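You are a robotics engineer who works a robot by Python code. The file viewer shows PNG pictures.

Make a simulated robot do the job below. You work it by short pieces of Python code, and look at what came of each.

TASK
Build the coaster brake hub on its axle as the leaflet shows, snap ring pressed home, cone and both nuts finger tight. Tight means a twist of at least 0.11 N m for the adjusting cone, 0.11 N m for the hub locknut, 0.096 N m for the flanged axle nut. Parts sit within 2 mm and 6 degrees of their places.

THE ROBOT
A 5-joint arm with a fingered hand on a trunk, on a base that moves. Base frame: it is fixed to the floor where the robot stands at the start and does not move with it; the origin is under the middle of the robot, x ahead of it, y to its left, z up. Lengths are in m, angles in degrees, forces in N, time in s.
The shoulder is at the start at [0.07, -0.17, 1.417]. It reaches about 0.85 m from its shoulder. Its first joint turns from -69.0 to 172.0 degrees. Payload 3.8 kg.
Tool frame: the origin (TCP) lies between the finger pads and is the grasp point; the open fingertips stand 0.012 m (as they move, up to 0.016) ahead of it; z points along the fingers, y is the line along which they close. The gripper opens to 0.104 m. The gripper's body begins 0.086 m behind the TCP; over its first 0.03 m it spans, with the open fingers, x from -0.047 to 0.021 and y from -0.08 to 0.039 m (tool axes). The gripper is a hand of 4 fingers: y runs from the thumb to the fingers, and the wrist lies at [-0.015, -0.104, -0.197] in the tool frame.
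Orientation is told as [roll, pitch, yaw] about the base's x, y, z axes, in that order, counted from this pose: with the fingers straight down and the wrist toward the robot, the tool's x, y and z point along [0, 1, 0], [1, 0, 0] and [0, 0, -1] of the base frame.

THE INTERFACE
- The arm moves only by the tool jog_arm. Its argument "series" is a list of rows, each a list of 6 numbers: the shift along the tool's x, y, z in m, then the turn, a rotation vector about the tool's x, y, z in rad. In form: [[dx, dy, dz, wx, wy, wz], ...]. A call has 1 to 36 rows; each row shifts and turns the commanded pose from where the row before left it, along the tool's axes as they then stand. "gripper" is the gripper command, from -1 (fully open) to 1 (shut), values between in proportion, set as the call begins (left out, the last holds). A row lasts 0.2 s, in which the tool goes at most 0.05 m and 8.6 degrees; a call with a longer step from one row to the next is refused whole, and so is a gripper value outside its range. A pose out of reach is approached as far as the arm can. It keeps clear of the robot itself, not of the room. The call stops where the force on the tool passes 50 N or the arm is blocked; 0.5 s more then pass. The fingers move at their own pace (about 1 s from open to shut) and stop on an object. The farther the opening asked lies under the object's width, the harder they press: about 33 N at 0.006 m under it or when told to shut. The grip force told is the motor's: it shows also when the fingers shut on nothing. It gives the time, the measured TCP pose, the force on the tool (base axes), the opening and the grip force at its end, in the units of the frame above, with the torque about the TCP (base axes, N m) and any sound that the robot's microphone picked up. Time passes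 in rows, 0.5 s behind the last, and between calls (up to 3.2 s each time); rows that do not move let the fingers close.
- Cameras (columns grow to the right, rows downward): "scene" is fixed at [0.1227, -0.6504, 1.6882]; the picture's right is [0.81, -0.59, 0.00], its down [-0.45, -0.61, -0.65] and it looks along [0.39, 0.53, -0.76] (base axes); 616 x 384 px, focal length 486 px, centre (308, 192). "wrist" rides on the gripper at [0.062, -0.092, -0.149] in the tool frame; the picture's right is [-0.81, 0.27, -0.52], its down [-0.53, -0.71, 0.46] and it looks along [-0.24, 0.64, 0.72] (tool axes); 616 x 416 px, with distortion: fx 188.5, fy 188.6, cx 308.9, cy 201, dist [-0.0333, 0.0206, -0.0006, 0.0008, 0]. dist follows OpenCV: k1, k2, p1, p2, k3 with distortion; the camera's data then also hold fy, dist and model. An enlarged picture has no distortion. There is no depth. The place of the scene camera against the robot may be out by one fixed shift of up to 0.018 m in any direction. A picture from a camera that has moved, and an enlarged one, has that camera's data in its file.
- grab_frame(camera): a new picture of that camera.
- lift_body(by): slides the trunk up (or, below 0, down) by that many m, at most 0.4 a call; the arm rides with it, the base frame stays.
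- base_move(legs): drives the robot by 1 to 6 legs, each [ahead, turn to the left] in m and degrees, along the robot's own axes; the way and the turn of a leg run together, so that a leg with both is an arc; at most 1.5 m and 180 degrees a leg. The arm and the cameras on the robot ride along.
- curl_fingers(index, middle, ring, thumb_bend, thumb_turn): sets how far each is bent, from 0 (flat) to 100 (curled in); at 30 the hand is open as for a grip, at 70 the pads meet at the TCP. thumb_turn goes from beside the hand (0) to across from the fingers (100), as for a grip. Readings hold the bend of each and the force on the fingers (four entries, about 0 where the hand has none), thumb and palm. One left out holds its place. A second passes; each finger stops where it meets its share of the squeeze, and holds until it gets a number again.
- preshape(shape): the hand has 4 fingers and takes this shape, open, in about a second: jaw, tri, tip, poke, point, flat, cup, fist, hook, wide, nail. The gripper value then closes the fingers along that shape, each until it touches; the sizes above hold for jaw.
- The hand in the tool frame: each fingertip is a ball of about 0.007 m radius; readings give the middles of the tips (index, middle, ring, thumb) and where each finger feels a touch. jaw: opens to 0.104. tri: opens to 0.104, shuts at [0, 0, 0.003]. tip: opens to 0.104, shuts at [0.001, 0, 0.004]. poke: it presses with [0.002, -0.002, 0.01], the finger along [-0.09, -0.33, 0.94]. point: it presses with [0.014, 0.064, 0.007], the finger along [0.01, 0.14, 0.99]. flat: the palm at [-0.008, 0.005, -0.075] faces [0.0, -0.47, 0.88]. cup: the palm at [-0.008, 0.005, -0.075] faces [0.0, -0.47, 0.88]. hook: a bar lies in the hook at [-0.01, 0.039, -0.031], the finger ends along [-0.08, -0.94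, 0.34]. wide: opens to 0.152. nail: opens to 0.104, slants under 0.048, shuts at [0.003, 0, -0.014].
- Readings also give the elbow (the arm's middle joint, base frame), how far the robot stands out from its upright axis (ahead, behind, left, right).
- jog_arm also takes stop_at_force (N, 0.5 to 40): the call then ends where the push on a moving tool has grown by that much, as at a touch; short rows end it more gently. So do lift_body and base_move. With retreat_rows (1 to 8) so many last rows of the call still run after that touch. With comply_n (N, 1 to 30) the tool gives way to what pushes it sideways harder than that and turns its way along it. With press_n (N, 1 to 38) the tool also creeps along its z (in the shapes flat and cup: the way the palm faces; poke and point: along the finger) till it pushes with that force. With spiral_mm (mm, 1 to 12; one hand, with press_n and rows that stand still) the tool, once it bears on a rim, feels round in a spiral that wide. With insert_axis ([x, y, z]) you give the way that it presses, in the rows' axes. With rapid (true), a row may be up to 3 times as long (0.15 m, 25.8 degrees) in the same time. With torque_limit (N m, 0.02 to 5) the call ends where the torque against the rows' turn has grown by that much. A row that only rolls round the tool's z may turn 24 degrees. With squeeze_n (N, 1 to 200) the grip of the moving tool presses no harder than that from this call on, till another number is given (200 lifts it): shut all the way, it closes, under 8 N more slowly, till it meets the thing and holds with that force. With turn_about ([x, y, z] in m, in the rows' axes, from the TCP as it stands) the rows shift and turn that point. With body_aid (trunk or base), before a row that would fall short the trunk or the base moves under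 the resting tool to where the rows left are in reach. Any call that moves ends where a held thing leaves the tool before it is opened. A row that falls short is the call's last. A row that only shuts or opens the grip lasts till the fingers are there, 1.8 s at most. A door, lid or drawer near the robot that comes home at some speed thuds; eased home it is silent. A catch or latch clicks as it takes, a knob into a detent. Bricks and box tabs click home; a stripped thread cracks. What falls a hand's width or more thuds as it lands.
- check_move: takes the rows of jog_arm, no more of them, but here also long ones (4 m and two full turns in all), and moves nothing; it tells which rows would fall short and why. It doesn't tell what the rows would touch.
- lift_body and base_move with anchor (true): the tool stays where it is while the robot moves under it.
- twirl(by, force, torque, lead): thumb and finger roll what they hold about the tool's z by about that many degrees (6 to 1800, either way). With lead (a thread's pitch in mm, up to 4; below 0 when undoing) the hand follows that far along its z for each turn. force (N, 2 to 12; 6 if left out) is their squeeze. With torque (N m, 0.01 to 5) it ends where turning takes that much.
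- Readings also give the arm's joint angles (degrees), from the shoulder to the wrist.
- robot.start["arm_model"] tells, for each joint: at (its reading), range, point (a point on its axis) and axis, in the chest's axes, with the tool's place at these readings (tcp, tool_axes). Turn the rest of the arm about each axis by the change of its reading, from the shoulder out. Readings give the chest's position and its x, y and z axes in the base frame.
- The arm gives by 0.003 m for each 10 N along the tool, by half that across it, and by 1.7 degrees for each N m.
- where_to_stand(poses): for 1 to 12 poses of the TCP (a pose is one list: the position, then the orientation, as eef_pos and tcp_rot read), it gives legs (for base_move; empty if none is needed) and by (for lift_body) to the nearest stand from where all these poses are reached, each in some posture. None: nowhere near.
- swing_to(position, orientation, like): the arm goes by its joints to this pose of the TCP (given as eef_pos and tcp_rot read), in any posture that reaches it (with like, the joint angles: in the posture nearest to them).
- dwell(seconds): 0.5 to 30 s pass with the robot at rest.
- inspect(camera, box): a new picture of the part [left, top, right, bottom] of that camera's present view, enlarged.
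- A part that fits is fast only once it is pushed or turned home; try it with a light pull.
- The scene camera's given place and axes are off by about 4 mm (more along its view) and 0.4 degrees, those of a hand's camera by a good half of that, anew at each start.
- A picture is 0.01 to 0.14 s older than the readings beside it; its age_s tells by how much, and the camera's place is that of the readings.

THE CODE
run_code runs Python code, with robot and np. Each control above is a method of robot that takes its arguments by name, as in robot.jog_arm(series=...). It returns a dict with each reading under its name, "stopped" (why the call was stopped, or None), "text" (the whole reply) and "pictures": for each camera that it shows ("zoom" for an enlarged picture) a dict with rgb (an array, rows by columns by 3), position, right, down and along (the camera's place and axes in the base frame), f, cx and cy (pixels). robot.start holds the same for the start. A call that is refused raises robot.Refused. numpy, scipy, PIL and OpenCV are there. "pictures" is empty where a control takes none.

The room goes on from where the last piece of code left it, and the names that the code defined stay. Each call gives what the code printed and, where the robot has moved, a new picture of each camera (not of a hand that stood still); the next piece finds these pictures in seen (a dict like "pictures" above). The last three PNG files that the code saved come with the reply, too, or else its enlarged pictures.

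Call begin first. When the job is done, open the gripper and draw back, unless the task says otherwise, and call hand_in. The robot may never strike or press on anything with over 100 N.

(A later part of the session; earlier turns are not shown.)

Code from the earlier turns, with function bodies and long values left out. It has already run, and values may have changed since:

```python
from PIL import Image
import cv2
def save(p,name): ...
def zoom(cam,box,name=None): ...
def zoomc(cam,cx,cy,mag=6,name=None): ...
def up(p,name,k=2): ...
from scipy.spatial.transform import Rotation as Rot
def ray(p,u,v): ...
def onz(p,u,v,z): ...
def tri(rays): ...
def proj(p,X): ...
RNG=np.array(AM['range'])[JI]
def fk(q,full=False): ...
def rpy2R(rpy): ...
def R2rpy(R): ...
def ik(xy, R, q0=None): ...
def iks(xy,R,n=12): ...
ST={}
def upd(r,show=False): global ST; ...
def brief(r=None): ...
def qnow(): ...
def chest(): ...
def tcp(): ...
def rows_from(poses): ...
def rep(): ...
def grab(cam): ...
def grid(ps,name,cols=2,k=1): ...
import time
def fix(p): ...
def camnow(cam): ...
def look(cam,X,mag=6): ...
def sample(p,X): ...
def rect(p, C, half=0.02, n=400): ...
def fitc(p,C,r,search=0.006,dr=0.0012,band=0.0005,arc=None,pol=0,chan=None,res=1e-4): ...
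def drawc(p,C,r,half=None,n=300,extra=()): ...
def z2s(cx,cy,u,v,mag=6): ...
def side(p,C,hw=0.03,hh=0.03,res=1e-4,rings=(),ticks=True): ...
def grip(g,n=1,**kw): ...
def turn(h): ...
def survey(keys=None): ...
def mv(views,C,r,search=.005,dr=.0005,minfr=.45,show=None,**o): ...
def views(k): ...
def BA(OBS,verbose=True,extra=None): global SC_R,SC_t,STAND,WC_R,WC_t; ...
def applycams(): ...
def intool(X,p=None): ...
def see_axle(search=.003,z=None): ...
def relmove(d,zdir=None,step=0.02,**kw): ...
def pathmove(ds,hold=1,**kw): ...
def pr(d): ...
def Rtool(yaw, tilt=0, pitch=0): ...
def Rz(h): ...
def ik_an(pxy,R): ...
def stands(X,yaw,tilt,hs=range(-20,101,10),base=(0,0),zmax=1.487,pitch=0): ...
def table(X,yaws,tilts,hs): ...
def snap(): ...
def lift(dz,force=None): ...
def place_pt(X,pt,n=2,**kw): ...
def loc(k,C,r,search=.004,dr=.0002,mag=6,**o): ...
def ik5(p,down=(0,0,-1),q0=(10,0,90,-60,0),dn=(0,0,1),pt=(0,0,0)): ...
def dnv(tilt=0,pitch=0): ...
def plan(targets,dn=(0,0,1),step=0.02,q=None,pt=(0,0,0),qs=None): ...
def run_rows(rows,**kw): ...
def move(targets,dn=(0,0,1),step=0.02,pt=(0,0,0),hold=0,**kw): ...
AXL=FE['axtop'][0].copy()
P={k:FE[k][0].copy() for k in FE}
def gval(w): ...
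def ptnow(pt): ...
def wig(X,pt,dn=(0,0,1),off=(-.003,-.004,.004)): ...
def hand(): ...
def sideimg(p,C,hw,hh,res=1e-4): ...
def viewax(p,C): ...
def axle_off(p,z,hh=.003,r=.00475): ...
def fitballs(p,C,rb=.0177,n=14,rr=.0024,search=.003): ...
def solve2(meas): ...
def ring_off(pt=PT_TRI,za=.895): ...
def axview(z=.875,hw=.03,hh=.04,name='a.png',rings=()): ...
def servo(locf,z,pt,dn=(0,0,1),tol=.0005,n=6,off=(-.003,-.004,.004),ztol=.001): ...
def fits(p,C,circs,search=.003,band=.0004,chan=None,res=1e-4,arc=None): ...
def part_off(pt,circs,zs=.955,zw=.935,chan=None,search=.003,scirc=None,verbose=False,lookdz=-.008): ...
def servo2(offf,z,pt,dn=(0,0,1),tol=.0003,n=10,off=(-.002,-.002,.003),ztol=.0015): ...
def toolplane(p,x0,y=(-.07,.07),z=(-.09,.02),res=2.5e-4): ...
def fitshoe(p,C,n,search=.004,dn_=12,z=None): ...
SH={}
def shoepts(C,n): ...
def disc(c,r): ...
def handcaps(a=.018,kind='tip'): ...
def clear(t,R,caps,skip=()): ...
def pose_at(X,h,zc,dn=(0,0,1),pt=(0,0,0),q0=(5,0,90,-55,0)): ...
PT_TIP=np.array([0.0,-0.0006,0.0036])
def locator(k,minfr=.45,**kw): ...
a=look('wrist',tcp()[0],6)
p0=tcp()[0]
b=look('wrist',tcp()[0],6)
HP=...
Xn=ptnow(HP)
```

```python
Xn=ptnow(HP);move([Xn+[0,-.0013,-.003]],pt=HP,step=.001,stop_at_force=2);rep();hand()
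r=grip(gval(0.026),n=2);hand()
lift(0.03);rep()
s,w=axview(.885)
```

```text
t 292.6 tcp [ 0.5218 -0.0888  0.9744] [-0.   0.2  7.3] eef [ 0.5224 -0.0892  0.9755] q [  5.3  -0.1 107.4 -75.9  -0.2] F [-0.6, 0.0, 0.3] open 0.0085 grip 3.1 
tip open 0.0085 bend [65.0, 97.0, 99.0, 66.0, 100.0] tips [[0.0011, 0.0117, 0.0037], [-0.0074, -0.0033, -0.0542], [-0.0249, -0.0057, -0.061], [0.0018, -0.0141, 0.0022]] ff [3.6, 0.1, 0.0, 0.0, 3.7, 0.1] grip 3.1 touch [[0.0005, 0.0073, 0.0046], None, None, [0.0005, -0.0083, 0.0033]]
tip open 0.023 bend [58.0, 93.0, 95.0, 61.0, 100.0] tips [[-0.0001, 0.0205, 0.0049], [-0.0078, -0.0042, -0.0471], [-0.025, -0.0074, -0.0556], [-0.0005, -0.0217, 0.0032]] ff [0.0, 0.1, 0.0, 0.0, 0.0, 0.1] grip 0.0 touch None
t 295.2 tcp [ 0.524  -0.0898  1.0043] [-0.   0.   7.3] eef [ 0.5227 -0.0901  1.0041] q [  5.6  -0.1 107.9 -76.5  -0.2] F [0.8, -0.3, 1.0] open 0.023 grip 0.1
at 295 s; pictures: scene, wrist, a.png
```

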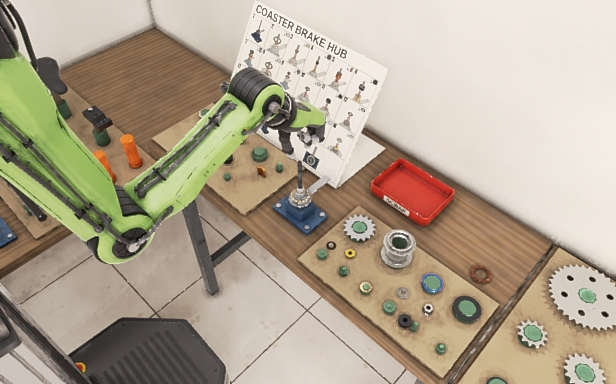

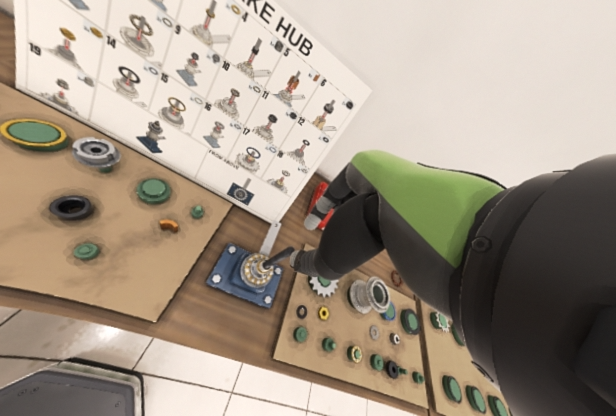

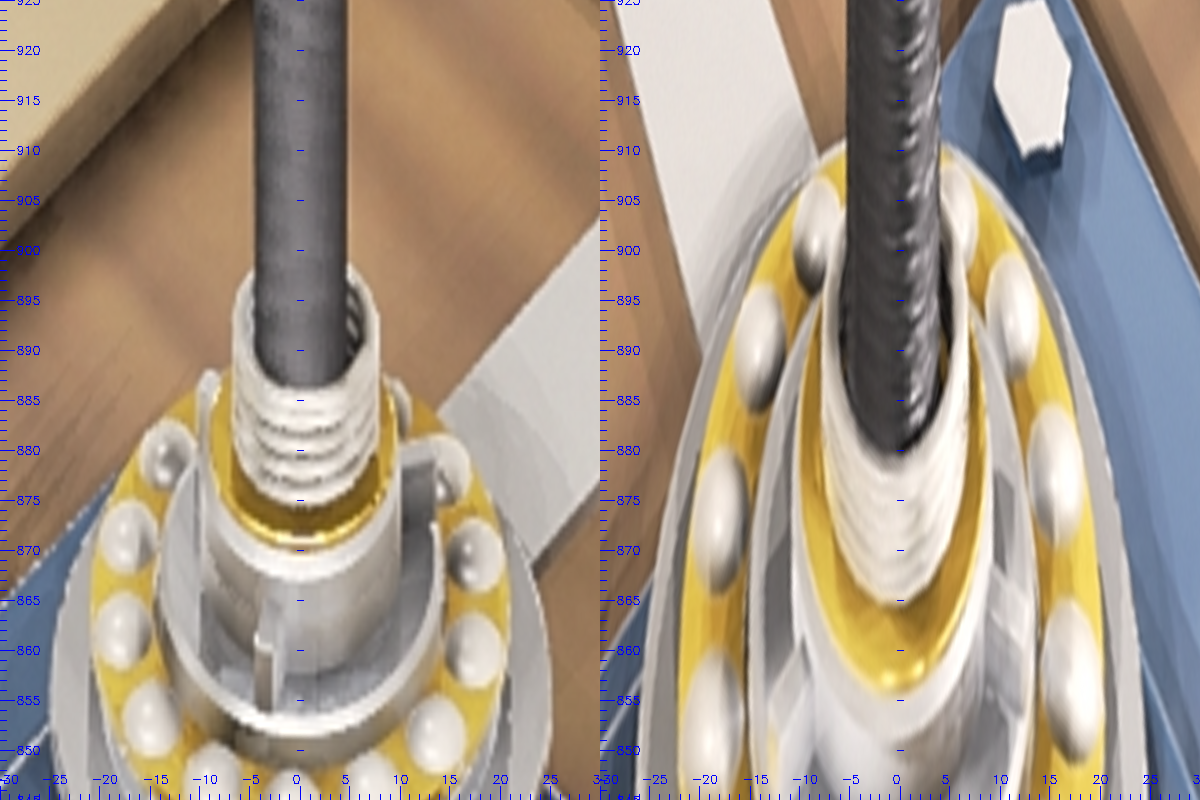

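```python
move([(0.53,-0.11,1.02),(0.600,-0.160,1.0)]);rep()
w=look('wrist',AXL*[1,1,0]+[0,0,.8775]);print(w['position'])
c,fr,vis=fits(w,AXL*[1,1,0]+[0,0,.8685],[(.014,0,0,0)]);print(c,fr)
im=rect(w,c*[1,1,0]+[0,0,.8772],.022,880).copy()
for a in (100.5,220.5,340.5):
    for o in(-.001,.001):
        u=np.array([np.cos(np.radians(a)),np.sin(np.radians(a))]);v=np.array([-u[1],u[0]])
        A=u*.0145+o*v;B=u*.018+o*v
        cv2.line(im,(int(440-A[1]/5e-5),int(440-A[0]/5e-5)),(int(440-B[1]/5e-5),int(440-B[0]/5e-5)),(255,0,0),1)
Image.fromarray(im).save('a.png');WTOP=w
```

```text
t 297.1 tcp [ 0.5988 -0.1615  0.9995] [-0.3  0.2 -6.3] eef [ 0.6    -0.1609  0.9998] q [ 16.1   8.7  92.1 -72.4  13.6] F [-0.3, -0.5, 0.4] open 0.023 grip 0.1 
[ 0.5163 -0.0893  1.1453]
[ 0.5212 -0.0906  0.8685] 0.5888888888888889
at 297 s; pictures: scene, wrist, a.png
```

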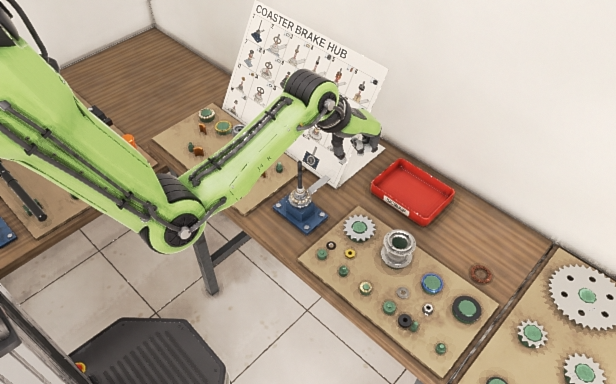

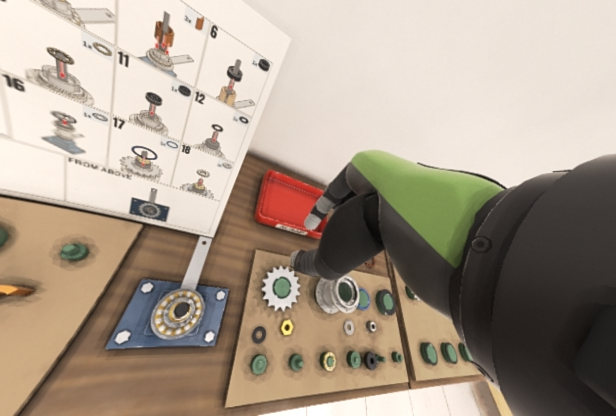

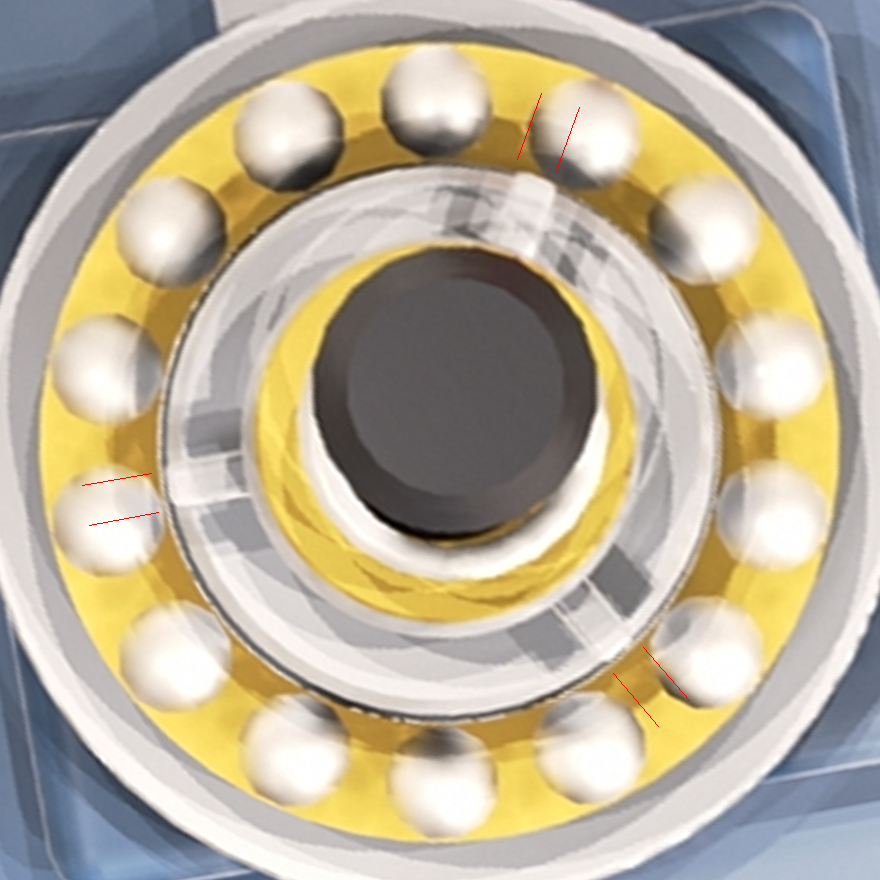

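```python
move([(0.53,-0.12,1.03),(0.45,-0.11,1.04)])
def margin(q): return float(np.min(np.minimum(q-RNG[:,0],RNG[:,1]-q)))
def best(X,yaw,tilts,hs,base=(0,0),top=3):
    out=[]
    for ti in tilts:
        r=[(round(margin(np.array(a[2])),0),a[0],float(a[1]),a[2],a[3]) for a in stands(X,yaw,ti,hs,base,zmax=1.47)]
        r.sort(reverse=True);print('   tilt',ti,r[:top])
t0=time.time()
def u(a): return np.array([np.cos(np.radians(a)),np.sin(np.radians(a)),0])
for nme,n,ys in(('T40',39.7,(-50.3,-59.6,129.7)),('T160',159.7,(69.7,60.4)),('T280',279.7,(9.7,))):
    for y in ys:
        print(nme,'yaw',y);best(AXL*[1,1,0]+.011*u(n)+[0,0,.895],y,(0,10,28),range(-10,81,3),top=2)
for k,(C,n) in SH.items():
    for y in (n-90,n-99.3,n+90):
        print(k,'yaw',round(y,1));best(C+.011*u(n),y,(0,10,28),range(30,111,3),top=2)
print(time.time()-t0)
```

```text
T40 yaw -50.3
   tilt 0 [(28.0, 53, 1.46, [-22, 36, 97, -87, 114], [0.29, -0.23, 1.2]), (22.0, 50, 1.43, [-20, 37, 102, -93, 110], [0.29, -0.24, 1.16])]
   tilt 10 [(33.0, 56, 1.444, [-33, 42, 104, -80, 131], [0.31, -0.26, 1.22]), (31.0, 59, 1.461, [-35, 42, 100, -77, 134], [0.31, -0.25, 1.24])]
   tilt 28 [(13.0, 47, 1.298, [-44, 64, 131, -87, 154], [0.34, -0.33, 1.17]), (12.0, 44, 1.286, [-37, 60, 132, -89, 145], [0.31, -0.34, 1.13])]
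T40 yaw -59.6
   tilt 0 [(19.0, 50, 1.44, [-16, 35, 98, -96, 115], [0.29, -0.22, 1.16]), (12.0, 47, 1.401, [-14, 35, 105, -103, 111], [0.29, -0.22, 1.12])]
   tilt 10 [(30.0, 56, 1.458, [-28, 38, 99, -85, 134], [0.3, -0.24, 1.21]), (26.0, 53, 1.433, [-26, 39, 104, -89, 130], [0.29, -0.25, 1.18])]
   tilt 28 [(15.0, 50, 1.312, [-40, 57, 129, -94, 156], [0.33, -0.31, 1.15]), (13.0, 47, 1.294, [-35, 55, 131, -97, 149], [0.32, -0.32, 1.12])]
T40 yaw 129.7
   tilt 0 [(13.0, 29, 1.196, [-53, 134, 92, 53, 46], [0.44, -0.23, 1.31]), (9.0, 26, 1.135, [-46, 138, 93, 59, 50], [0.42, -0.24, 1.29])]
   tilt 10 [(8.0, 29, 1.168, [-55, 139, 86, 64, 54], [0.45, -0.2, 1.29]), (6.0, 32, 1.214, [-60, 135, 84, 61, 51], [0.47, -0.19, 1.31])]
   tilt 28 [(3.0, 32, 1.157, [-63, 143, 73, 82, 64], [0.47, -0.14, 1.25]), (0.0, 29, 1.077, [-54, 147, 74, 90, 68], [0.45, -0.16, 1.22])]
T160 yaw 69.7
   tilt 0 [(23.0, 23, 1.199, [-43, 124, 117, 5, 88], [0.38, -0.33, 1.32]), (19.0, 26, 1.234, [-47, 118, 115, 3, 84], [0.39, -0.33, 1.32])]
   tilt 10 [(22.0, 23, 1.177, [-42, 125, 110, 20, 96], [0.38, -0.32, 1.3]), (19.0, 26, 1.217, [-47, 119, 109, 18, 91], [0.39, -0.32, 1.31])]
   tilt 28 [(25.0, 26, 1.14, [-41, 121, 98, 45, 107], [0.39, -0.32, 1.25]), (20.0, 29, 1.187, [-46, 116, 96, 43, 102], [0.4, -0.32, 1.27])]
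T160 yaw 60.4
   tilt 0 [(22.0, 23, 1.206, [-44, 123, 120, -4, 95], [0.38, -0.33, 1.32]), (18.0, 26, 1.238, [-48, 117, 119, -6, 90], [0.39, -0.34, 1.32])]
   tilt 10 [(23.0, 23, 1.192, [-43, 123, 114, 11, 101], [0.38, -0.33, 1.31]), (19.0, 26, 1.228, [-47, 117, 112, 9, 96], [0.39, -0.34, 1.31])]
   tilt 28 [(25.0, 23, 1.117, [-37, 122, 103, 39, 115], [0.36, -0.34, 1.25]), (23.0, 26, 1.172, [-43, 117, 101, 35, 109], [0.38, -0.34, 1.26])]
T280 yaw 9.7
   tilt 0 [(17.0, 47, 1.385, [-49, 67, 114, -47, 96], [0.34, -0.34, 1.28]), (11.0, 44, 1.347, [-55, 83, 120, -50, 111], [0.39, -0.33, 1.3])]
   tilt 10 [(22.0, 47, 1.437, [-44, 54, 100, -29, 89], [0.29, -0.34, 1.27]), (18.0, 44, 1.391, [-48, 65, 109, -34, 98], [0.32, -0.35, 1.27])]
   tilt 28 [(24.0, 47, 1.453, [-42, 51, 85, 0, 96], [0.28, -0.33, 1.27]), (22.0, 23, 1.217, [-43, 105, 122, -18, 133], [0.33, -0.4, 1.26])]
shoeA yaw -72.5
   tilt 0 [(11.0, 81, 1.435, [13, 22, 59, -104, 142], [0.32, 0.12, 1.14])]
   tilt 10 [(16.0, 87, 1.45, [5, 25, 64, -99, 154], [0.32, 0.11, 1.15]), (3.0, 84, 1.387, [3, 26, 79, -112, 151], [0.33, 0.08, 1.08])]
   tilt 28 []
shoeA yaw -81.8
   tilt 0 [(11.0, 78, 1.436, [19, 20, 51, -104, 147], [0.32, 0.14, 1.14])]
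   tilt 10 [(13.0, 84, 1.445, [10, 23, 59, -102, 158], [0.32, 0.12, 1.14])]
   tilt 28 []
shoeA yaw 107.5
   tilt 0 [(22.0, 63, 1.132, [-43, 125, 113, 8, 91], [0.5, -0.0, 1.25]), (19.0, 66, 1.168, [-47, 119, 111, 6, 86], [0.51, 0.0, 1.26])]
   tilt 10 [(21.0, 63, 1.104, [-41, 126, 106, 24, 99], [0.5, -0.0, 1.23]), (20.0, 66, 1.147, [-46, 120, 105, 21, 94], [0.51, 0.01, 1.24])]
   tilt 28 [(25.0, 66, 1.056, [-39, 122, 93, 50, 110], [0.5, 0.0, 1.18]), (21.0, 69, 1.11, [-45, 117, 92, 46, 105], [0.51, 0.02, 1.2])]
shoeB yaw -34.0
   tilt 0 [(21.0, 93, 1.444, [-24, 29, 93, -94, 133], [0.33, -0.01, 1.16]), (15.0, 90, 1.409, [-24, 30, 101, -100, 131], [0.34, -0.02, 1.13])]
   tilt 10 [(21.0, 99, 1.421, [-36, 33, 102, -90, 151], [0.36, -0.02, 1.17]), (21.0, 96, 1.397, [-35, 34, 108, -94, 148], [0.37, -0.03, 1.15])]
   tilt 28 [(3.0, 105, 1.286, [-63, 53, 131, -98, -169], [0.45, 0.02, 1.17]), (1.0, 108, 1.295, [-65, 52, 129, -96, -166], [0.45, 0.03, 1.18])]
shoeB yaw -43.3
   tilt 0 [(18.0, 90, 1.45, [-18, 26, 89, -97, 136], [0.32, 0.0, 1.15]), (9.0, 87, 1.406, [-18, 28, 98, -106, 133], [0.33, -0.01, 1.11])]
   tilt 10 [(21.0, 96, 1.433, [-29, 30, 97, -94, 151], [0.34, -0.01, 1.16]), (18.0, 99, 1.462, [-29, 29, 90, -88, 154], [0.34, 0.0, 1.19])]
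   tilt 28 [(0.0, 108, 1.339, [-54, 42, 119, -98, -172], [0.41, 0.01, 1.17])]
shoeB yaw 146.0
   tilt 0 [(17.0, 60, 1.153, [-49, 129, 112, 29, 58], [0.5, 0.0, 1.27]), (12.0, 63, 1.189, [-54, 125, 111, 26, 54], [0.51, 0.01, 1.28])]
   tilt 10 [(13.0, 63, 1.164, [-53, 130, 105, 38, 64], [0.5, 0.04, 1.27]), (12.0, 60, 1.118, [-47, 135, 107, 42, 68], [0.49, 0.02, 1.26])]
   tilt 28 [(10.0, 66, 1.132, [-56, 133, 94, 60, 77], [0.49, 0.08, 1.24]), (10.0, 63, 1.076, [-49, 137, 96, 65, 81], [0.48, 0.06, 1.22])]
shoeC yaw -67.0
   tilt 0 [(17.0, 66, 1.442, [-9, 27, 81, -98, 131], [0.32, -0.08, 1.14]), (8.0, 63, 1.392, [-8, 29, 92, -107, 128], [0.32, -0.1, 1.09])]
   tilt 10 [(24.0, 72, 1.446, [-19, 30, 86, -91, 146], [0.32, -0.1, 1.16]), (17.0, 69, 1.41, [-18, 31, 94, -98, 144], [0.32, -0.12, 1.13])]
   tilt 28 [(4.0, 72, 1.295, [-35, 44, 121, -108, 168], [0.37, -0.17, 1.08]), (2.0, 69, 1.268, [-31, 45, 126, -113, 163], [0.37, -0.17, 1.05])]
shoeC yaw -76.3
   tilt 0 [(12.0, 63, 1.434, [-3, 25, 79, -103, 135], [0.32, -0.07, 1.13]), (1.0, 60, 1.373, [-3, 27, 91, -114, 131], [0.32, -0.09, 1.07])]
   tilt 10 [(19.0, 69, 1.443, [-13, 28, 83, -96, 149], [0.32, -0.09, 1.14]), (10.0, 66, 1.399, [-13, 29, 93, -105, 146], [0.32, -0.11, 1.1])]
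   tilt 28 [(3.0, 72, 1.311, [-29, 39, 115, -112, 169], [0.36, -0.15, 1.07])]
shoeC yaw 113.0
   tilt 0 [(18.0, 42, 1.158, [-48, 124, 107, 27, 66], [0.47, -0.18, 1.26]), (18.0, 39, 1.113, [-43, 129, 108, 30, 71], [0.46, -0.19, 1.25])]
   tilt 10 [(19.0, 42, 1.124, [-47, 128, 101, 41, 76], [0.47, -0.16, 1.25]), (14.0, 45, 1.165, [-52, 124, 99, 38, 72], [0.49, -0.15, 1.26])]
   tilt 28 [(18.0, 45, 1.067, [-47, 129, 89, 66, 90], [0.48, -0.13, 1.19]), (13.0, 48, 1.119, [-53, 125, 87, 62, 86], [0.5, -0.12, 1.21])]
122.03454446792603
at 300 s; pictures: scene, wrist
```

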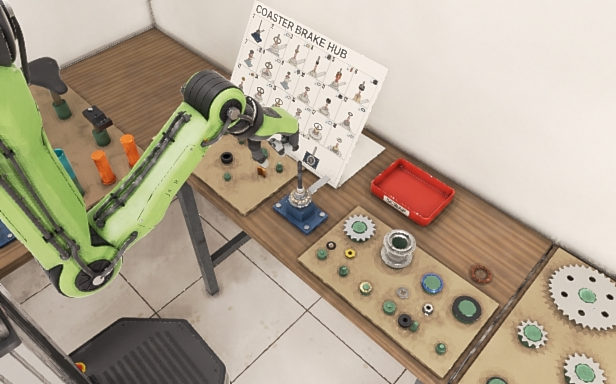

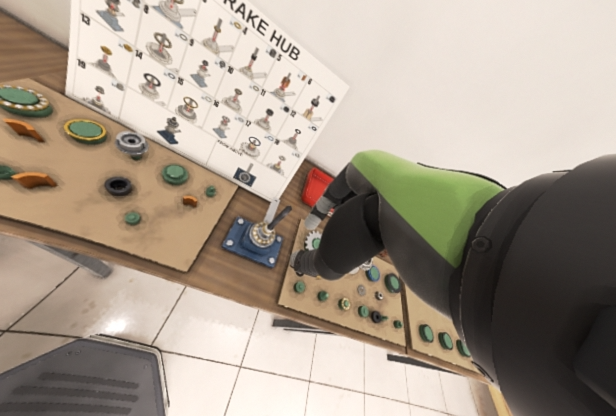

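```python
turn(33);grip(gval(0.042),n=2)
lf=locator('clutch')
move([(P['clutch'][0],P['clutch'][1],0.93),(P['clutch'][0],P['clutch'][1],0.86)],pt=PT_TIP);rep()
X=servo(lf,0.842,PT_TIP,tol=.0007)
move([(X[0],X[1],0.8215)],pt=PT_TIP,step=.004,stop_at_force=2);rep()
grip(1,n=3,squeeze_n=3);hand()
for i in range(3):
    upd(robot.curl_fingers(middle=15,ring=15));hand()
upd(robot.dwell(seconds=3));hand()
print('clutch',(lf()-X)*1e3)
grid([look('wrist',tcp()[0],4),look('scene',tcp()[0],5)],'a.png')
```

```text
chest [-0.0001 -0.0011  1.4509] heading 33.47 [-0.0011, 0.0011, 33.5]
t 309.2 tcp [0.4678 0.1446 0.8639] [-0.   0.4 36.1] eef [0.4687 0.145  0.8645] q [ -2.1  -2.   88.2 -49.5  -3.4] F [0.5, -0.1, 0.1] open 0.0362 grip 0.0 
  servo err [ -0.31  -1.02 -18.32]
  servo err [ 0.79 -0.91 -1.37]
  servo err [0.55 0.08 0.63]
t 312.4 tcp [0.4688 0.1453 0.8248] [-0.1 -0.1 35.8] eef [0.4693 0.144  0.8233] q [ -0.5  -1.7  77.9 -40.3  -3. ] F [0.0, 1.0, -0.2] open 0.0362 grip 0.1 
tip open 0.0277 bend [59.0, 96.0, 98.0, 59.0, 100.0] tips [[-0.0005, 0.0202, 0.0037], [-0.0084, -0.0029, -0.0518], [-0.0245, -0.0065, -0.0609], [-0.001, -0.0215, 0.0034]] ff [2.6, 0.1, 0.1, 0.1, 2.6, 0.0] grip 3.2 touch [[-0.0001, 0.0148, 0.0043], None, None, [0.0, -0.0151, 0.0027]]
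fingers open 0.0263 bend [59.0, 95.0, 97.0, 59.0, 100.0] tips [[-0.0005, 0.0202, 0.0037], [-0.0088, -0.004, -0.0506], [-0.0253, -0.0052, -0.058], [-0.001, -0.0215, 0.0034]] ff [2.5, 0.0, 0.1, 0.0, 2.6, 0.0] grip 2.9 touch [[0.0011, 0.014, 0.0042], None, None, [0.0002, -0.0156, 0.0032]]
fingers open 0.0262 bend [59.0, 92.0, 94.0, 59.0, 100.0] tips [[-0.0005, 0.0202, 0.0037], [-0.0087, -0.0052, -0.046], [-0.0245, -0.006, -0.0546], [-0.001, -0.0215, 0.0034]] ff [2.8, 0.0, 0.0, 0.1, 2.8, 0.0] grip 2.3 touch [[0.0016, 0.0152, 0.0043], None, None, [-0.0006, -0.0151, 0.0029]]
fingers open 0.0262 bend [59.0, 89.0, 92.0, 59.0, 100.0] tips [[-0.0005, 0.0202, 0.0037], [-0.0082, -0.0042, -0.04], [-0.0252, -0.0058, -0.0513], [-0.001, -0.0215, 0.0034]] ff [2.8, 0.0, 0.1, 0.0, 2.9, 0.0] grip 2.3 touch [[0.001, 0.015, 0.0039], None, None, [0.0002, -0.0145, 0.003]]
fingers open 0.0262 bend [59.0, 88.0, 92.0, 59.0, 100.0] tips [[-0.0005, 0.0202, 0.0037], [-0.0083, -0.0029, -0.039], [-0.0243, -0.0053, -0.0504], [-0.001, -0.0215, 0.0034]] ff [2.9, 0.0, 0.0, 0.0, 2.8, 0.1] grip 2.6 touch [[0.0005, 0.015, 0.0036], None, None, [-0.0005, -0.0146, 0.003]]
clutch [ -1.4587   0.075  -15.1701]
at 321 s; pictures: scene, wrist, a.png
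```

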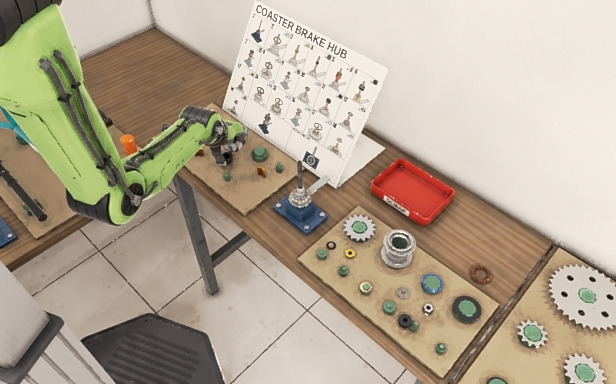

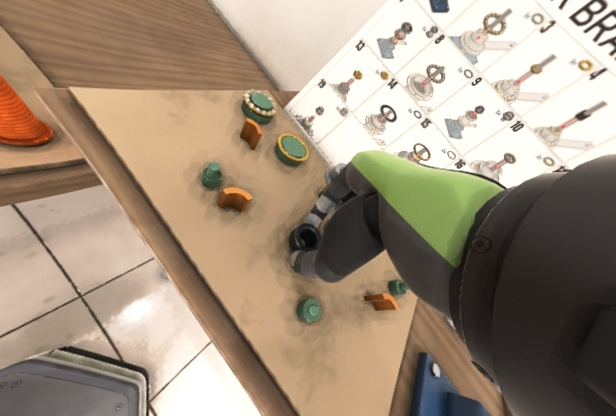

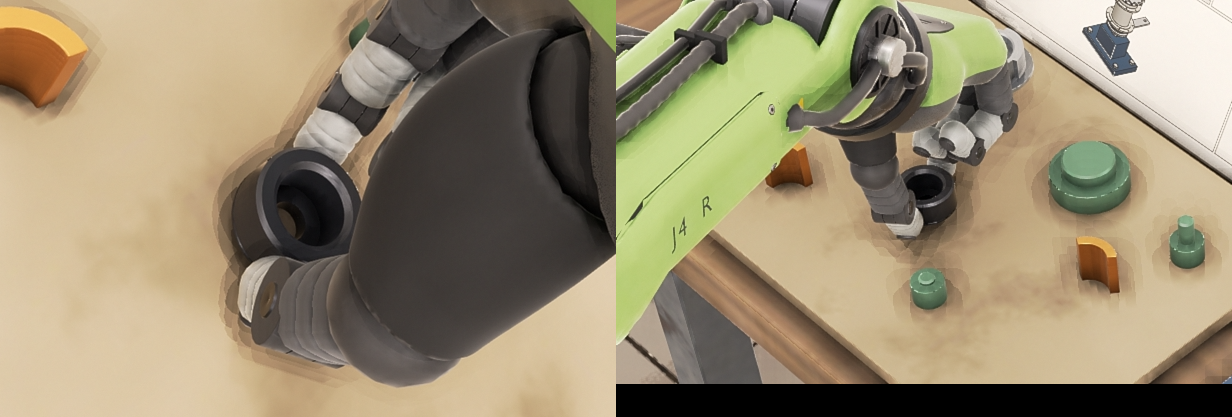

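```python
grip(gval(0.042),n=2);hand()
p0=ptnow(PT_TIP);move([p0+[0,0,.06]],pt=PT_TIP,step=.01);hand()
print('clutch',(lf()-P['clutch'])*1e3)
move([(0.44,0.08,1.04)]);turn(7.3)
grip(gval(0.03),n=1,squeeze_n=200)
for i in range(4):
    upd(robot.curl_fingers(index=60,middle=12,ring=12,thumb_bend=60,thumb_turn=100))
hand()
```

```text
tip open 0.0422 bend [54.0, 92.0, 95.0, 53.0, 100.0] tips [[0.0, 0.0277, 0.0045], [-0.0086, -0.0026, -0.0463], [-0.025, -0.0064, -0.0549], [-0.0005, -0.029, 0.003]] ff [0.1, 0.0, 0.0, 0.0, 0.0, 0.0] grip 0.1 touch None
tip open 0.0423 bend [54.0, 93.0, 95.0, 53.0, 100.0] tips [[0.0, 0.0277, 0.0045], [-0.0082, -0.0032, -0.0471], [-0.025, -0.0064, -0.0549], [-0.0005, -0.029, 0.003]] ff [0.1, 0.0, 0.0, 0.1, 0.1, 0.1] grip 0.1 touch None
clutch [-0.7076 -0.1691  0.    ]
chest [0.0003 0.0006 1.4512] heading 7.88 [0.0014, -0.0044, 7.9]
fingers open 0.0263 bend [60.0, 12.0, 12.0, 62.0, 100.0] tips [[0.0062, 0.0206, 0.0039], [-0.0112, 0.0883, -0.0047], [-0.0293, 0.0841, -0.0119], [-0.0007, -0.0213, 0.003]] ff [0.0, 0.0, 0.0, 0.0, 0.1, 0.1] grip 0.1 touch None
at 334 s; pictures: scene, wrist, 704_zoom.png
```

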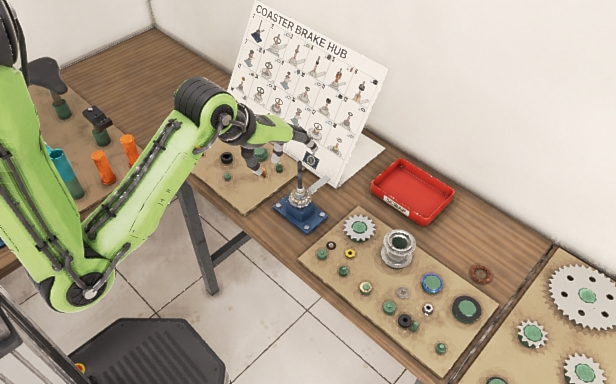

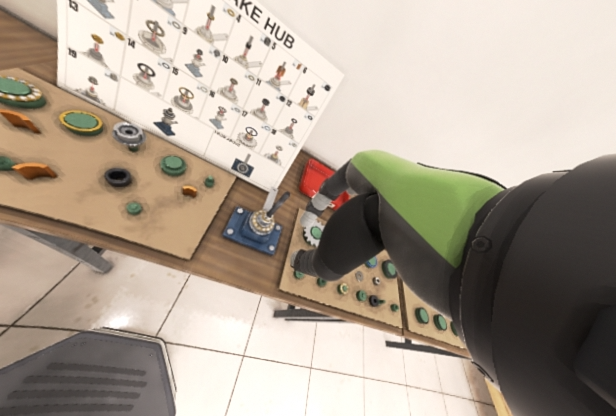

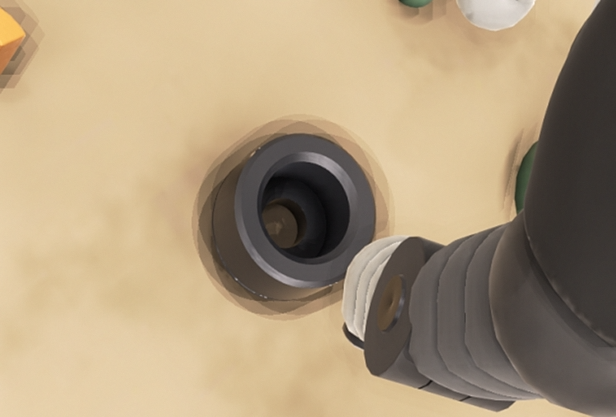

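```python
upd(robot.jog_arm(series=[[0]*6],squeeze_n=4));hand()
PT_TWO=np.array([0.003,-0.0005,0.0036])
move([(AXL[0],AXL[1],1.01),(AXL[0],AXL[1],0.985)],pt=PT_TWO)
def axloc():
    c,fr,w=see_axle();return c
X=servo(axloc,0.985,PT_TWO,tol=.0006)
move([(X[0],X[1],0.962)],pt=PT_TWO,step=.005,hold=1);rep()
for i in range(4):
    upd(robot.curl_fingers(index=75,thumb_bend=75));hand()
upd(robot.dwell(seconds=3));hand();rep()
w=look('wrist',tcp()[0],6);s=look('scene',tcp()[0],6)
for i in range(2):
    upd(robot.curl_fingers(index=60,thumb_bend=60));hand()
grid([w,s],'a.png')
```

```text
fingers open 0.0263 bend [60.0, 12.0, 12.0, 62.0, 100.0] tips [[0.0062, 0.0206, 0.0039], [-0.0112, 0.0883, -0.0047], [-0.0293, 0.0841, -0.0119], [-0.0007, -0.0213, 0.003]] ff [0.1, 0.0, 0.1, 0.0, 0.0, 0.0] grip 0.1 touch None
  servo err [-1.18  0.97 -0.54]
  servo err [-0.81  0.95 -0.61]
  servo err [-0.02  0.11  0.26]
t 338.6 tcp [ 0.5216 -0.0923  0.9662] [0.1 0.1 6.1] eef [ 0.5224 -0.0931  0.9674] q [  3.2   1.2 102.8 -69.1   2.2] F [1.1, 0.2, 0.4] open 0.0263 grip 0.0 
fingers open 0.0065 bend [70.0, 12.0, 12.0, 68.0, 100.0] tips [[0.0069, 0.0118, 0.0014], [-0.0112, 0.0883, -0.0047], [-0.0293, 0.0841, -0.0119], [0.0001, -0.0089, 0.0026]] ff [0.3, 0.1, 0.1, 0.0, 2.1, 0.0] grip 0.8 touch [None, None, None, [0.0014, -0.0029, 0.0028]]
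fingers open 0.0051 bend [70.0, 12.0, 12.0, 71.0, 100.0] tips [[0.0058, 0.0112, 0.0011], [-0.0112, 0.0883, -0.0047], [-0.0293, 0.0841, -0.0119], [-0.0003, -0.0076, 0.0035]] ff [1.8, 0.0, 0.0, 0.1, 3.9, 0.0] grip 3.4 touch [[0.0038, 0.0053, 0.0006], None, None, [0.0003, -0.0022, 0.0036]]
fingers open 0.0051 bend [70.0, 12.0, 12.0, 72.0, 100.0] tips [[0.0064, 0.0112, 0.0012], [-0.0112, 0.0883, -0.0047], [-0.0293, 0.0841, -0.0119], [-0.0003, -0.0076, 0.0035]] ff [1.9, 0.0, 0.0, 0.1, 3.7, 0.1] grip 2.9 touch [[0.0044, 0.0058, 0.0004], None, None, [0.0, -0.0014, 0.004]]
fingers open 0.0051 bend [70.0, 12.0, 12.0, 72.0, 100.0] tips [[0.0064, 0.0112, 0.0012], [-0.0112, 0.0883, -0.0047], [-0.0293, 0.0841, -0.0119], [-0.0003, -0.0076, 0.0035]] ff [1.8, 0.0, 0.0, 0.1, 3.9, 0.0] grip 3.2 touch [[0.0042, 0.0063, 0.0019], None, None, [-0.0001, -0.0017, 0.0028]]
fingers open 0.0051 bend [70.0, 12.0, 12.0, 72.0, 100.0] tips [[0.0064, 0.0112, 0.0012], [-0.0112, 0.0883, -0.0047], [-0.0293, 0.0841, -0.0119], [-0.0003, -0.0076, 0.0035]] ff [1.8, 0.0, 0.1, 0.0, 3.8, 0.0] grip 2.9 touch [[0.0042, 0.0055, 0.0006], None, None, [-0.0001, -0.0026, 0.0031]]
t 345.6 tcp [ 0.5205 -0.0934  0.968 ] [0.1 0.1 6.1] eef [ 0.5217 -0.0927  0.9677] q [  3.1   1.2 103.  -69.2   2.2] F [-2.27, 0.51, 0.78] open 0.0051 grip 2.9 
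fingers open 0.016 bend [65.0, 12.0, 12.0, 64.0, 100.0] tips [[0.006, 0.0157, 0.0021], [-0.0112, 0.0883, -0.0047], [-0.0293, 0.0841, -0.0119], [0.0002, -0.0147, 0.0023]] ff [0.1, 0.1, 0.0, 0.0, 0.0, 0.0] grip 0.0 touch None
fingers open 0.0262 bend [60.0, 12.0, 12.0, 59.0, 100.0] tips [[0.0054, 0.0198, 0.0042], [-0.0112, 0.0883, -0.0047], [-0.0293, 0.0841, -0.0119], [0.0005, -0.0214, 0.0023]] ff [0.0, 0.1, 0.1, 0.0, 0.1, 0.0] grip 0.2 touch None
at 348 s; pictures: scene, wrist, a.png
```

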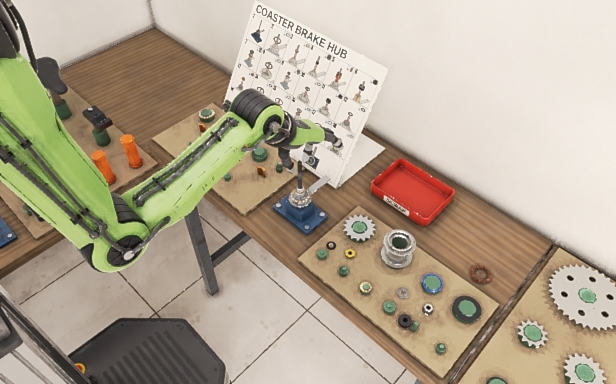

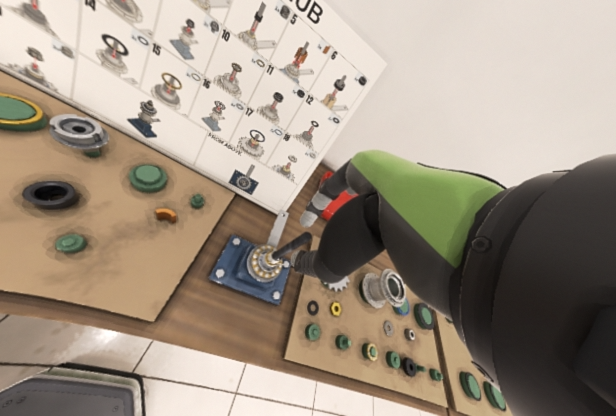

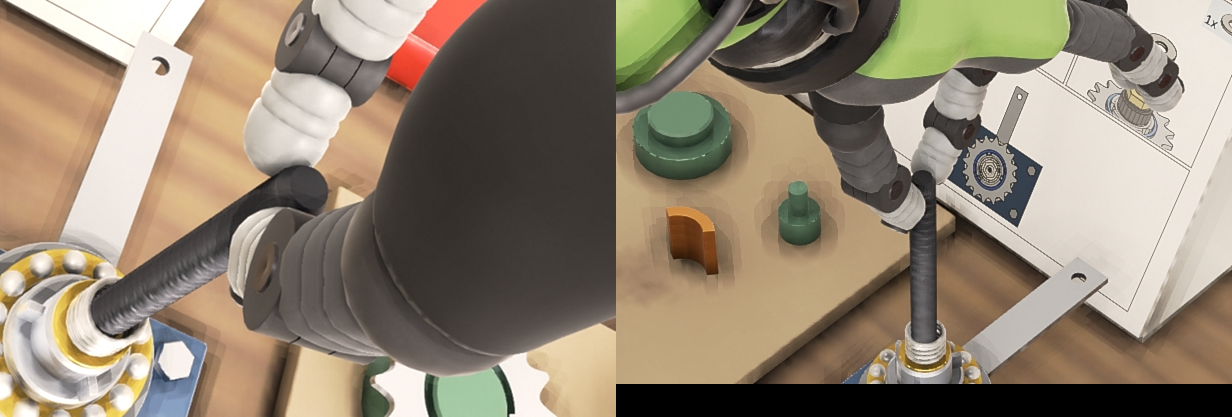

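```python
move([(AXL[0],AXL[1],1.01),(0.44,-0.11,1.05)],pt=PT_TWO);rep()
def solve6(X,R,q0,pt=(0,0,0),h=None):
    if h is None: c,Rc=chest()
    else: c,Rc=np.zeros(3),Rz(h)
    T=np.array(X)-R@np.array(pt);pc=Rc.T@(T-[c[0],c[1],T[2]+0.5])
    q,z,e=ik(pc[:2],Rc.T@R,np.array(q0,float))
    p=Rc@fk(q)[0]
    return q,T[2]-p[2],e
def qpath(qs,dq=3.0):
    out=[np.array(qs[0],float)]
    for b in qs[1:]:
        a=out[-1];b=np.array(b,float);n=max(1,int(np.ceil(np.abs(b-a).max()/dq)))
        while True:
            P_=[fk(a+(b-a)*i/n) for i in range(n+1)]
            if all(np.linalg.norm(p1[0]-p0[0])<.025 and Rot.from_matrix(p0[1].T@p1[1]).magnitude()<.11 for p0,p1 in zip(P_[:-1],P_[1:])): break
            n+=1
        out+=[a+(b-a)*i/n for i in range(1,n+1)]
    return out
def showpath(qs,h,zc,every=5):
    path=qpath(qs)
    for q in path[::every]+[path[-1]]:
        p,R,pts=fk(q,True);W=lambda v:np.round(Rz(h)@v+[0,0,zc],2)
        print('  q',q.round().astype(int),'tcp',W(p),'tilt',round(np.degrees(np.arccos(-R[2,2]))),'wrist',W(pts[3]),'elbow',W(pts[2]))
def check(qs):
    rows=rows_from([fk(q) for q in qpath([qnow()]+list(qs),7.0)])
    k=int(np.ceil(len(rows)/36));path=qpath([qnow()]+list(qs),7.0);path=path[::k]+([path[-1]] if (len(path)-1)%k else [])
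    rows=rows_from([fk(q) for q in path])[:36]
    return robot.check_move(series=rows)['text'].split('\n')[0]
def goq(qs,dq=3.0,hold=0,**kw):
    rows=rows_from([fk(q) for q in qpath([qnow()]+list(qs),dq)]);return run_rows(rows+[[0]*6]*hold,**kw)
SKEW=9.5
C,n=SH['shoeC'];XC=C+.00964*u(n);XC[2]=.832
for h in (62,63,64):
    qC,zc,e=solve6(XC,Rtool(n-90-SKEW),[-3,25,79,-103,135],PT_TWO,h);print(h,qC.round(1),zc,e)
XT=AXL*[1,1,0]+.00964*u(159.7)+[0,0,.8915]
for h in (22,24,26):
    qT,zc,e=solve6(XT,Rtool(69.7-SKEW),[-44,123,120,-4,95],PT_TWO,h);print(h,qT.round(1),zc,e)
qC=solve6(XC,Rtool(n-90-SKEW),[-3,25,79,-103,135],PT_TWO,63)[0]
qCup,e=ik5(Rz(63).T@(XC+[0,0,.12-1.435]),(0,0,-1),qC);print(qCup,e)
print('to pick');showpath([qnow(),qCup],63,1.48)
print('to place');showpath([qCup,qT],63,1.48)
```

```text
t 350.0 tcp [ 0.4402 -0.1125  1.0545] [ 0.1 -0.3  3.8] eef [ 0.4404 -0.1135  1.0541] q [ -5.7   3.3 131.  -88.1   5.6] F [-0.4, 0.0, -0.4] open 0.0255 grip 0.0 
62 [  -4.1   25.7   83.4 -106.6  134.1] 1.41538604651282 3.646732301966038e-10
63 [  -3.9   25.2   79.1 -102.8  135. ] 1.4344932357886415 2.8309117193348675e-10
64 [ -3.6  24.8  74.7 -99.1 135.8] 1.4525140795607587 1.7167259812950258e-14
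22 [-42.7 125.6 119.9  -2.6  96.7] 1.193048252932987 1.3728782131754556e-14
24 [-45.4 121.2 119.   -4.4  93.4] 1.2167935970890928 1.0292301862610637e-11
26 [-47.5 117.  118.   -5.7  90.3] 1.237531837848377 6.9035241959172976e-15
[-24.7689  40.3949 117.055  -97.5387 105.5998] 0.012864601604992284
to pick
  q [ -6   3 131 -88   6] tcp [0.34 0.3  1.08] tilt 0 wrist [0.3  0.2  1.28] elbow [ 0.2  -0.03  1.14]
  q [ -9   9 129 -89  20] tcp [0.36 0.26 1.05] tilt 5 wrist [0.32 0.19 1.26] elbow [ 0.22 -0.06  1.14]
  q [-11  14 127 -91  35] tcp [0.38 0.23 1.03] tilt 9 wrist [0.33 0.17 1.24] elbow [ 0.24 -0.08  1.15]
  q [-14  20 125 -92  50] tcp [0.4  0.19 1.01] tilt 11 wrist [0.34 0.15 1.23] elbow [ 0.26 -0.11  1.16]
  q [-17  25 123 -94  64] tcp [0.42 0.16 1.  ] tilt 11 wrist [0.36 0.14 1.21] elbow [ 0.28 -0.13  1.18]
  q [-20  31 121 -95  79] tcp [0.45 0.12 0.99] tilt 9 wrist [0.38 0.12 1.2 ] elbow [ 0.3  -0.16  1.2 ]
  q [-23  36 119 -96  94] tcp [0.48 0.08 0.99] tilt 4 wrist [0.39 0.1  1.2 ] elbow [ 0.33 -0.17  1.22]
  q [-25  40 117 -98 106] tcp [0.51 0.05 1.  ] tilt 1 wrist [0.41 0.09 1.19] elbow [ 0.34 -0.19  1.23]
to place
  q [-25  40 117 -98 106] tcp [0.51 0.05 1.  ] tilt 1 wrist [0.41 0.09 1.19] elbow [ 0.34 -0.19  1.23]
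  q [-28  53 117 -83 103] tcp [0.57 0.08 1.03] tilt 9 wrist [0.44 0.07 1.21] elbow [ 0.39 -0.2   1.29]
  q [-32  65 117 -68 101] tcp [0.6  0.12 1.07] tilt 14 wrist [0.46 0.06 1.24] elbow [ 0.43 -0.2   1.34]
  q [-36  77 118 -53  98] tcp [0.61 0.16 1.11] tilt 16 wrist [0.48 0.07 1.27] elbow [ 0.47 -0.18  1.4 ]
  q [-39  90 118 -38  96] tcp [0.58 0.2  1.13] tilt 14 wrist [0.49 0.08 1.29] elbow [ 0.5  -0.15  1.46]
  q [-43 102 118 -23  93] tcp [0.54 0.23 1.14] tilt 10 wrist [0.5  0.1  1.32] elbow [ 0.51 -0.1   1.51]
  q [-47 115 118  -9  91] tcp [0.48 0.24 1.14] tilt 2 wrist [0.49 0.13 1.33] elbow [ 0.51 -0.05  1.56]
code70:24: RuntimeWarning: invalid value encountered in arccos
  print('  q',q.round().astype(int),'tcp',W(p),'tilt',round(np.degrees(np.arccos(-R[2,2]))),'wrist',W(pts[3]),'elbow',W(pts[2]))
Traceback (most recent call last):
  File "code70", line 42, in <module>
    print('to place');showpath([qCup,qT],63,1.48)
                      ~~~~~~~~^^^^^^^^^^^^^^^^^^^
  File "code70", line 24, in showpath
    print('  q',q.round().astype(int),'tcp',W(p),'tilt',round(np.degrees(np.arccos(-R[2,2]))),'wrist',W(pts[3]),'elbow',W(pts[2]))
                                                        ~~~~~^^^^^^^^^^^^^^^^^^^^^^^^^^^^^^^^
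ValueError: cannot convert float NaN to integer
at 350 s; pictures: scene, wrist
```

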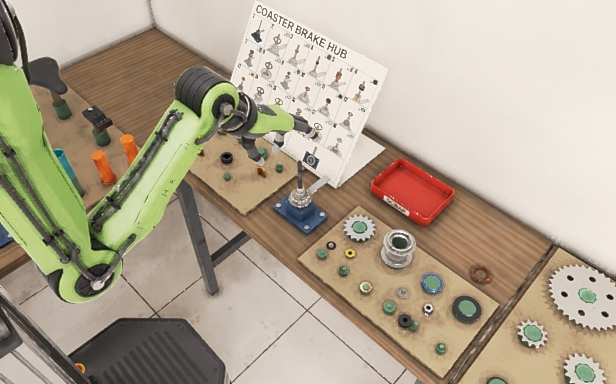

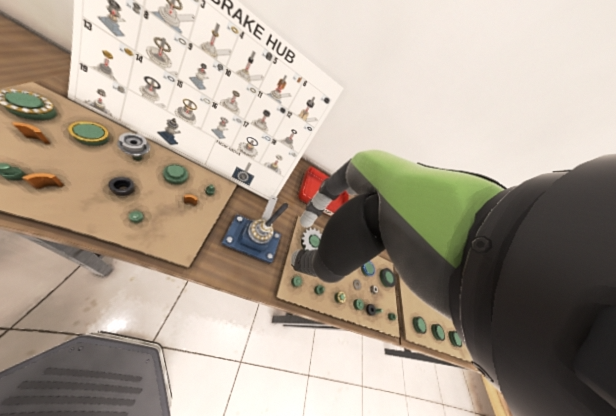

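```python
BODY=np.array([(-.011,.09,-.005,.009),(-.03,.085,-.012,.009),(-.02,.065,-.035,.015),(.01,.04,-.075,.015),(-.035,.04,-.08,.015),(0,-.045,-.04,.012),(0,-.02,.003,.009),(.004,.02,.004,.009),(0,0,.025,.012),(.062,-.092,-.149,.035),(-.012,-.03,-.11,.04),(-.015,-.104,-.197,.05)])
def pathclear(qs,h,zc,base=(0,0)):
    dl=da=dz=9;tm=0
    path=qpath(qs) if len(qs)>1 else qs
    for q in path:
        p,R,pts=fk(q,True);W=np.vstack([p+BODY[:,:3]@R.T,np.linspace(pts[3],pts[2],5)])@Rz(h).T+[base[0],base[1],zc];rad=np.r_[BODY[:,3],[.05,.05,.05,.055,.06]]
        o=np.array([.5625,.3334,.808]);nl=np.array([.9845*.878,.1756*.878,-.479]);e1=np.array([.1756,-.9845,0]);e2=np.cross(e1,nl);e2*=np.sign(e2[2])
        a=np.clip((W-o)@e1,0,.418);b=np.clip((W-o)@e2,0,.30);dl=min(dl,(np.linalg.norm(W-o-a[:,None]*e1-b[:,None]*e2,axis=1)-rad).min())
        da=min(da,(np.hypot(np.linalg.norm(W[:,:2]-AXL[:2],axis=1),np.maximum(W[:,2]-AXL[2],0))-rad-.005).min());dz=min(dz,(W[:,2]-rad).min())
        tm=max(tm,np.degrees(np.arccos(np.clip(-R[2,2],-1,1))))
    return 'leaflet %.3f axle %.3f lowest z %.3f max tilt %.0f'%(dl,da,dz,tm)
def heading(): Rc=chest()[1];return np.degrees(np.arctan2(Rc[1,0],Rc[0,0]))
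def settrunk(z,force=None):
    d=z-chest()[0][2]
    if abs(d)>.0003: return lift(d,force)
settrunk(1.485)
print([pathclear([qnow()],h,1.485) for h in (20,40,63)])
turn(63)
qC,zc,e=solve6(XC,Rtool(SH['shoeC'][1]-90-SKEW),qC,PT_TWO);print(qC,zc)
qCup=np.array([-25,38,117,-97,106.])
print(pathclear([qnow(),qCup],heading(),1.485),'|',pathclear([qCup,qC],heading(),1.485))
print(check([qCup,qC]))
for via in ([-40,70,135,-62,100],[-48,75,135,-55,100]):
    print(pathclear([qCup,via,qT],63,1.485))
```

```text
['leaflet 0.195 axle 0.117 lowest z 1.050 max tilt 0', 'leaflet 0.194 axle 0.245 lowest z 1.050 max tilt 0', 'leaflet 0.260 axle 0.307 lowest z 1.050 max tilt 0']
chest [-0.0002  0.0008  1.4852] heading 62.99 [-0.0042, 0.0007, 62.9]
[  -3.9484   25.214    78.8781 -102.5435  135.0086] 1.4356371774821464
leaflet 0.126 axle 0.077 lowest z 0.952 max tilt 12 | leaflet 0.104 axle 0.034 lowest z 0.848 max tilt 2
every row is in reach
leaflet 0.106 axle 0.078 lowest z 0.954 max tilt 14
leaflet 0.106 axle 0.078 lowest z 0.954 max tilt 9
at 355 s; pictures: scene, wrist
```

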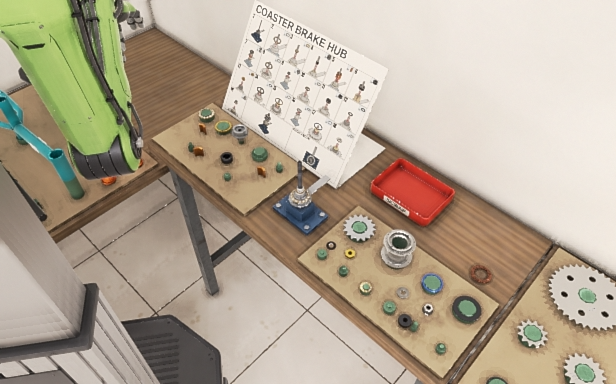

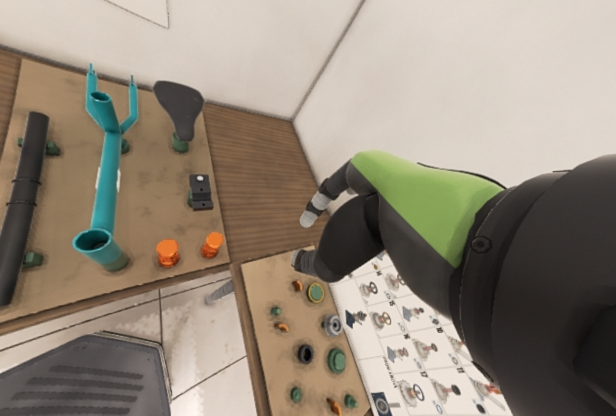

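```python
upd(robot.curl_fingers(index=58,thumb_bend=58));hand()
goq([qCup]);rep()
goq([qC],hold=1);rep();print(qC)
def shoeloc(k,z=.836,search=.003):
    C,n=SH[k];C=np.array([C[0],C[1],z]);w=look('wrist',C+.0113*u(n));c,nn,mid,vis=fitshoe(w,C,n,search=search,dn_=4);shoeloc.vis=vis;shoeloc.w=w;return c,nn
c,nn=shoeloc('shoeC');print(c-SH['shoeC'][0],nn)
grid([shoeloc.vis,shoeloc.w,look('scene',tcp()[0],4)],'a.png')
```

```text
fingers open 0.0328 bend [57.0, 12.0, 12.0, 58.0, 100.0] tips [[0.0064, 0.0238, 0.0043], [-0.0112, 0.0883, -0.0047], [-0.0293, 0.0841, -0.0119], [-0.0003, -0.0242, 0.0037]] ff [0.0, 0.0, 0.0, 0.0, 0.0, 0.0] grip 0.1 touch None
t 362.9 tcp [0.4939 0.0565 0.9902] [  0.5   1.7 -27.7] eef [0.4947 0.0573 0.9896] q [-24.9  38.  117.2 -97.1 105.8] F [0.3, 0.1, -1.3] open 0.0325 grip 0.1 
t 365.9 tcp [0.509  0.051  0.8826] [  0.1   0.1 -76.9] eef [0.5087 0.0499 0.8809] q [  -3.6   25.2   78.3 -102.3  135.2] F [0.1, 0.0, -0.4] open 0.0325 grip 0.0 
[  -3.9484   25.214    78.8781 -102.5435  135.0086]
[0.0022 0.0016 0.0001] 23.361508404406095
at 366 s; pictures: scene, wrist, a.png
```

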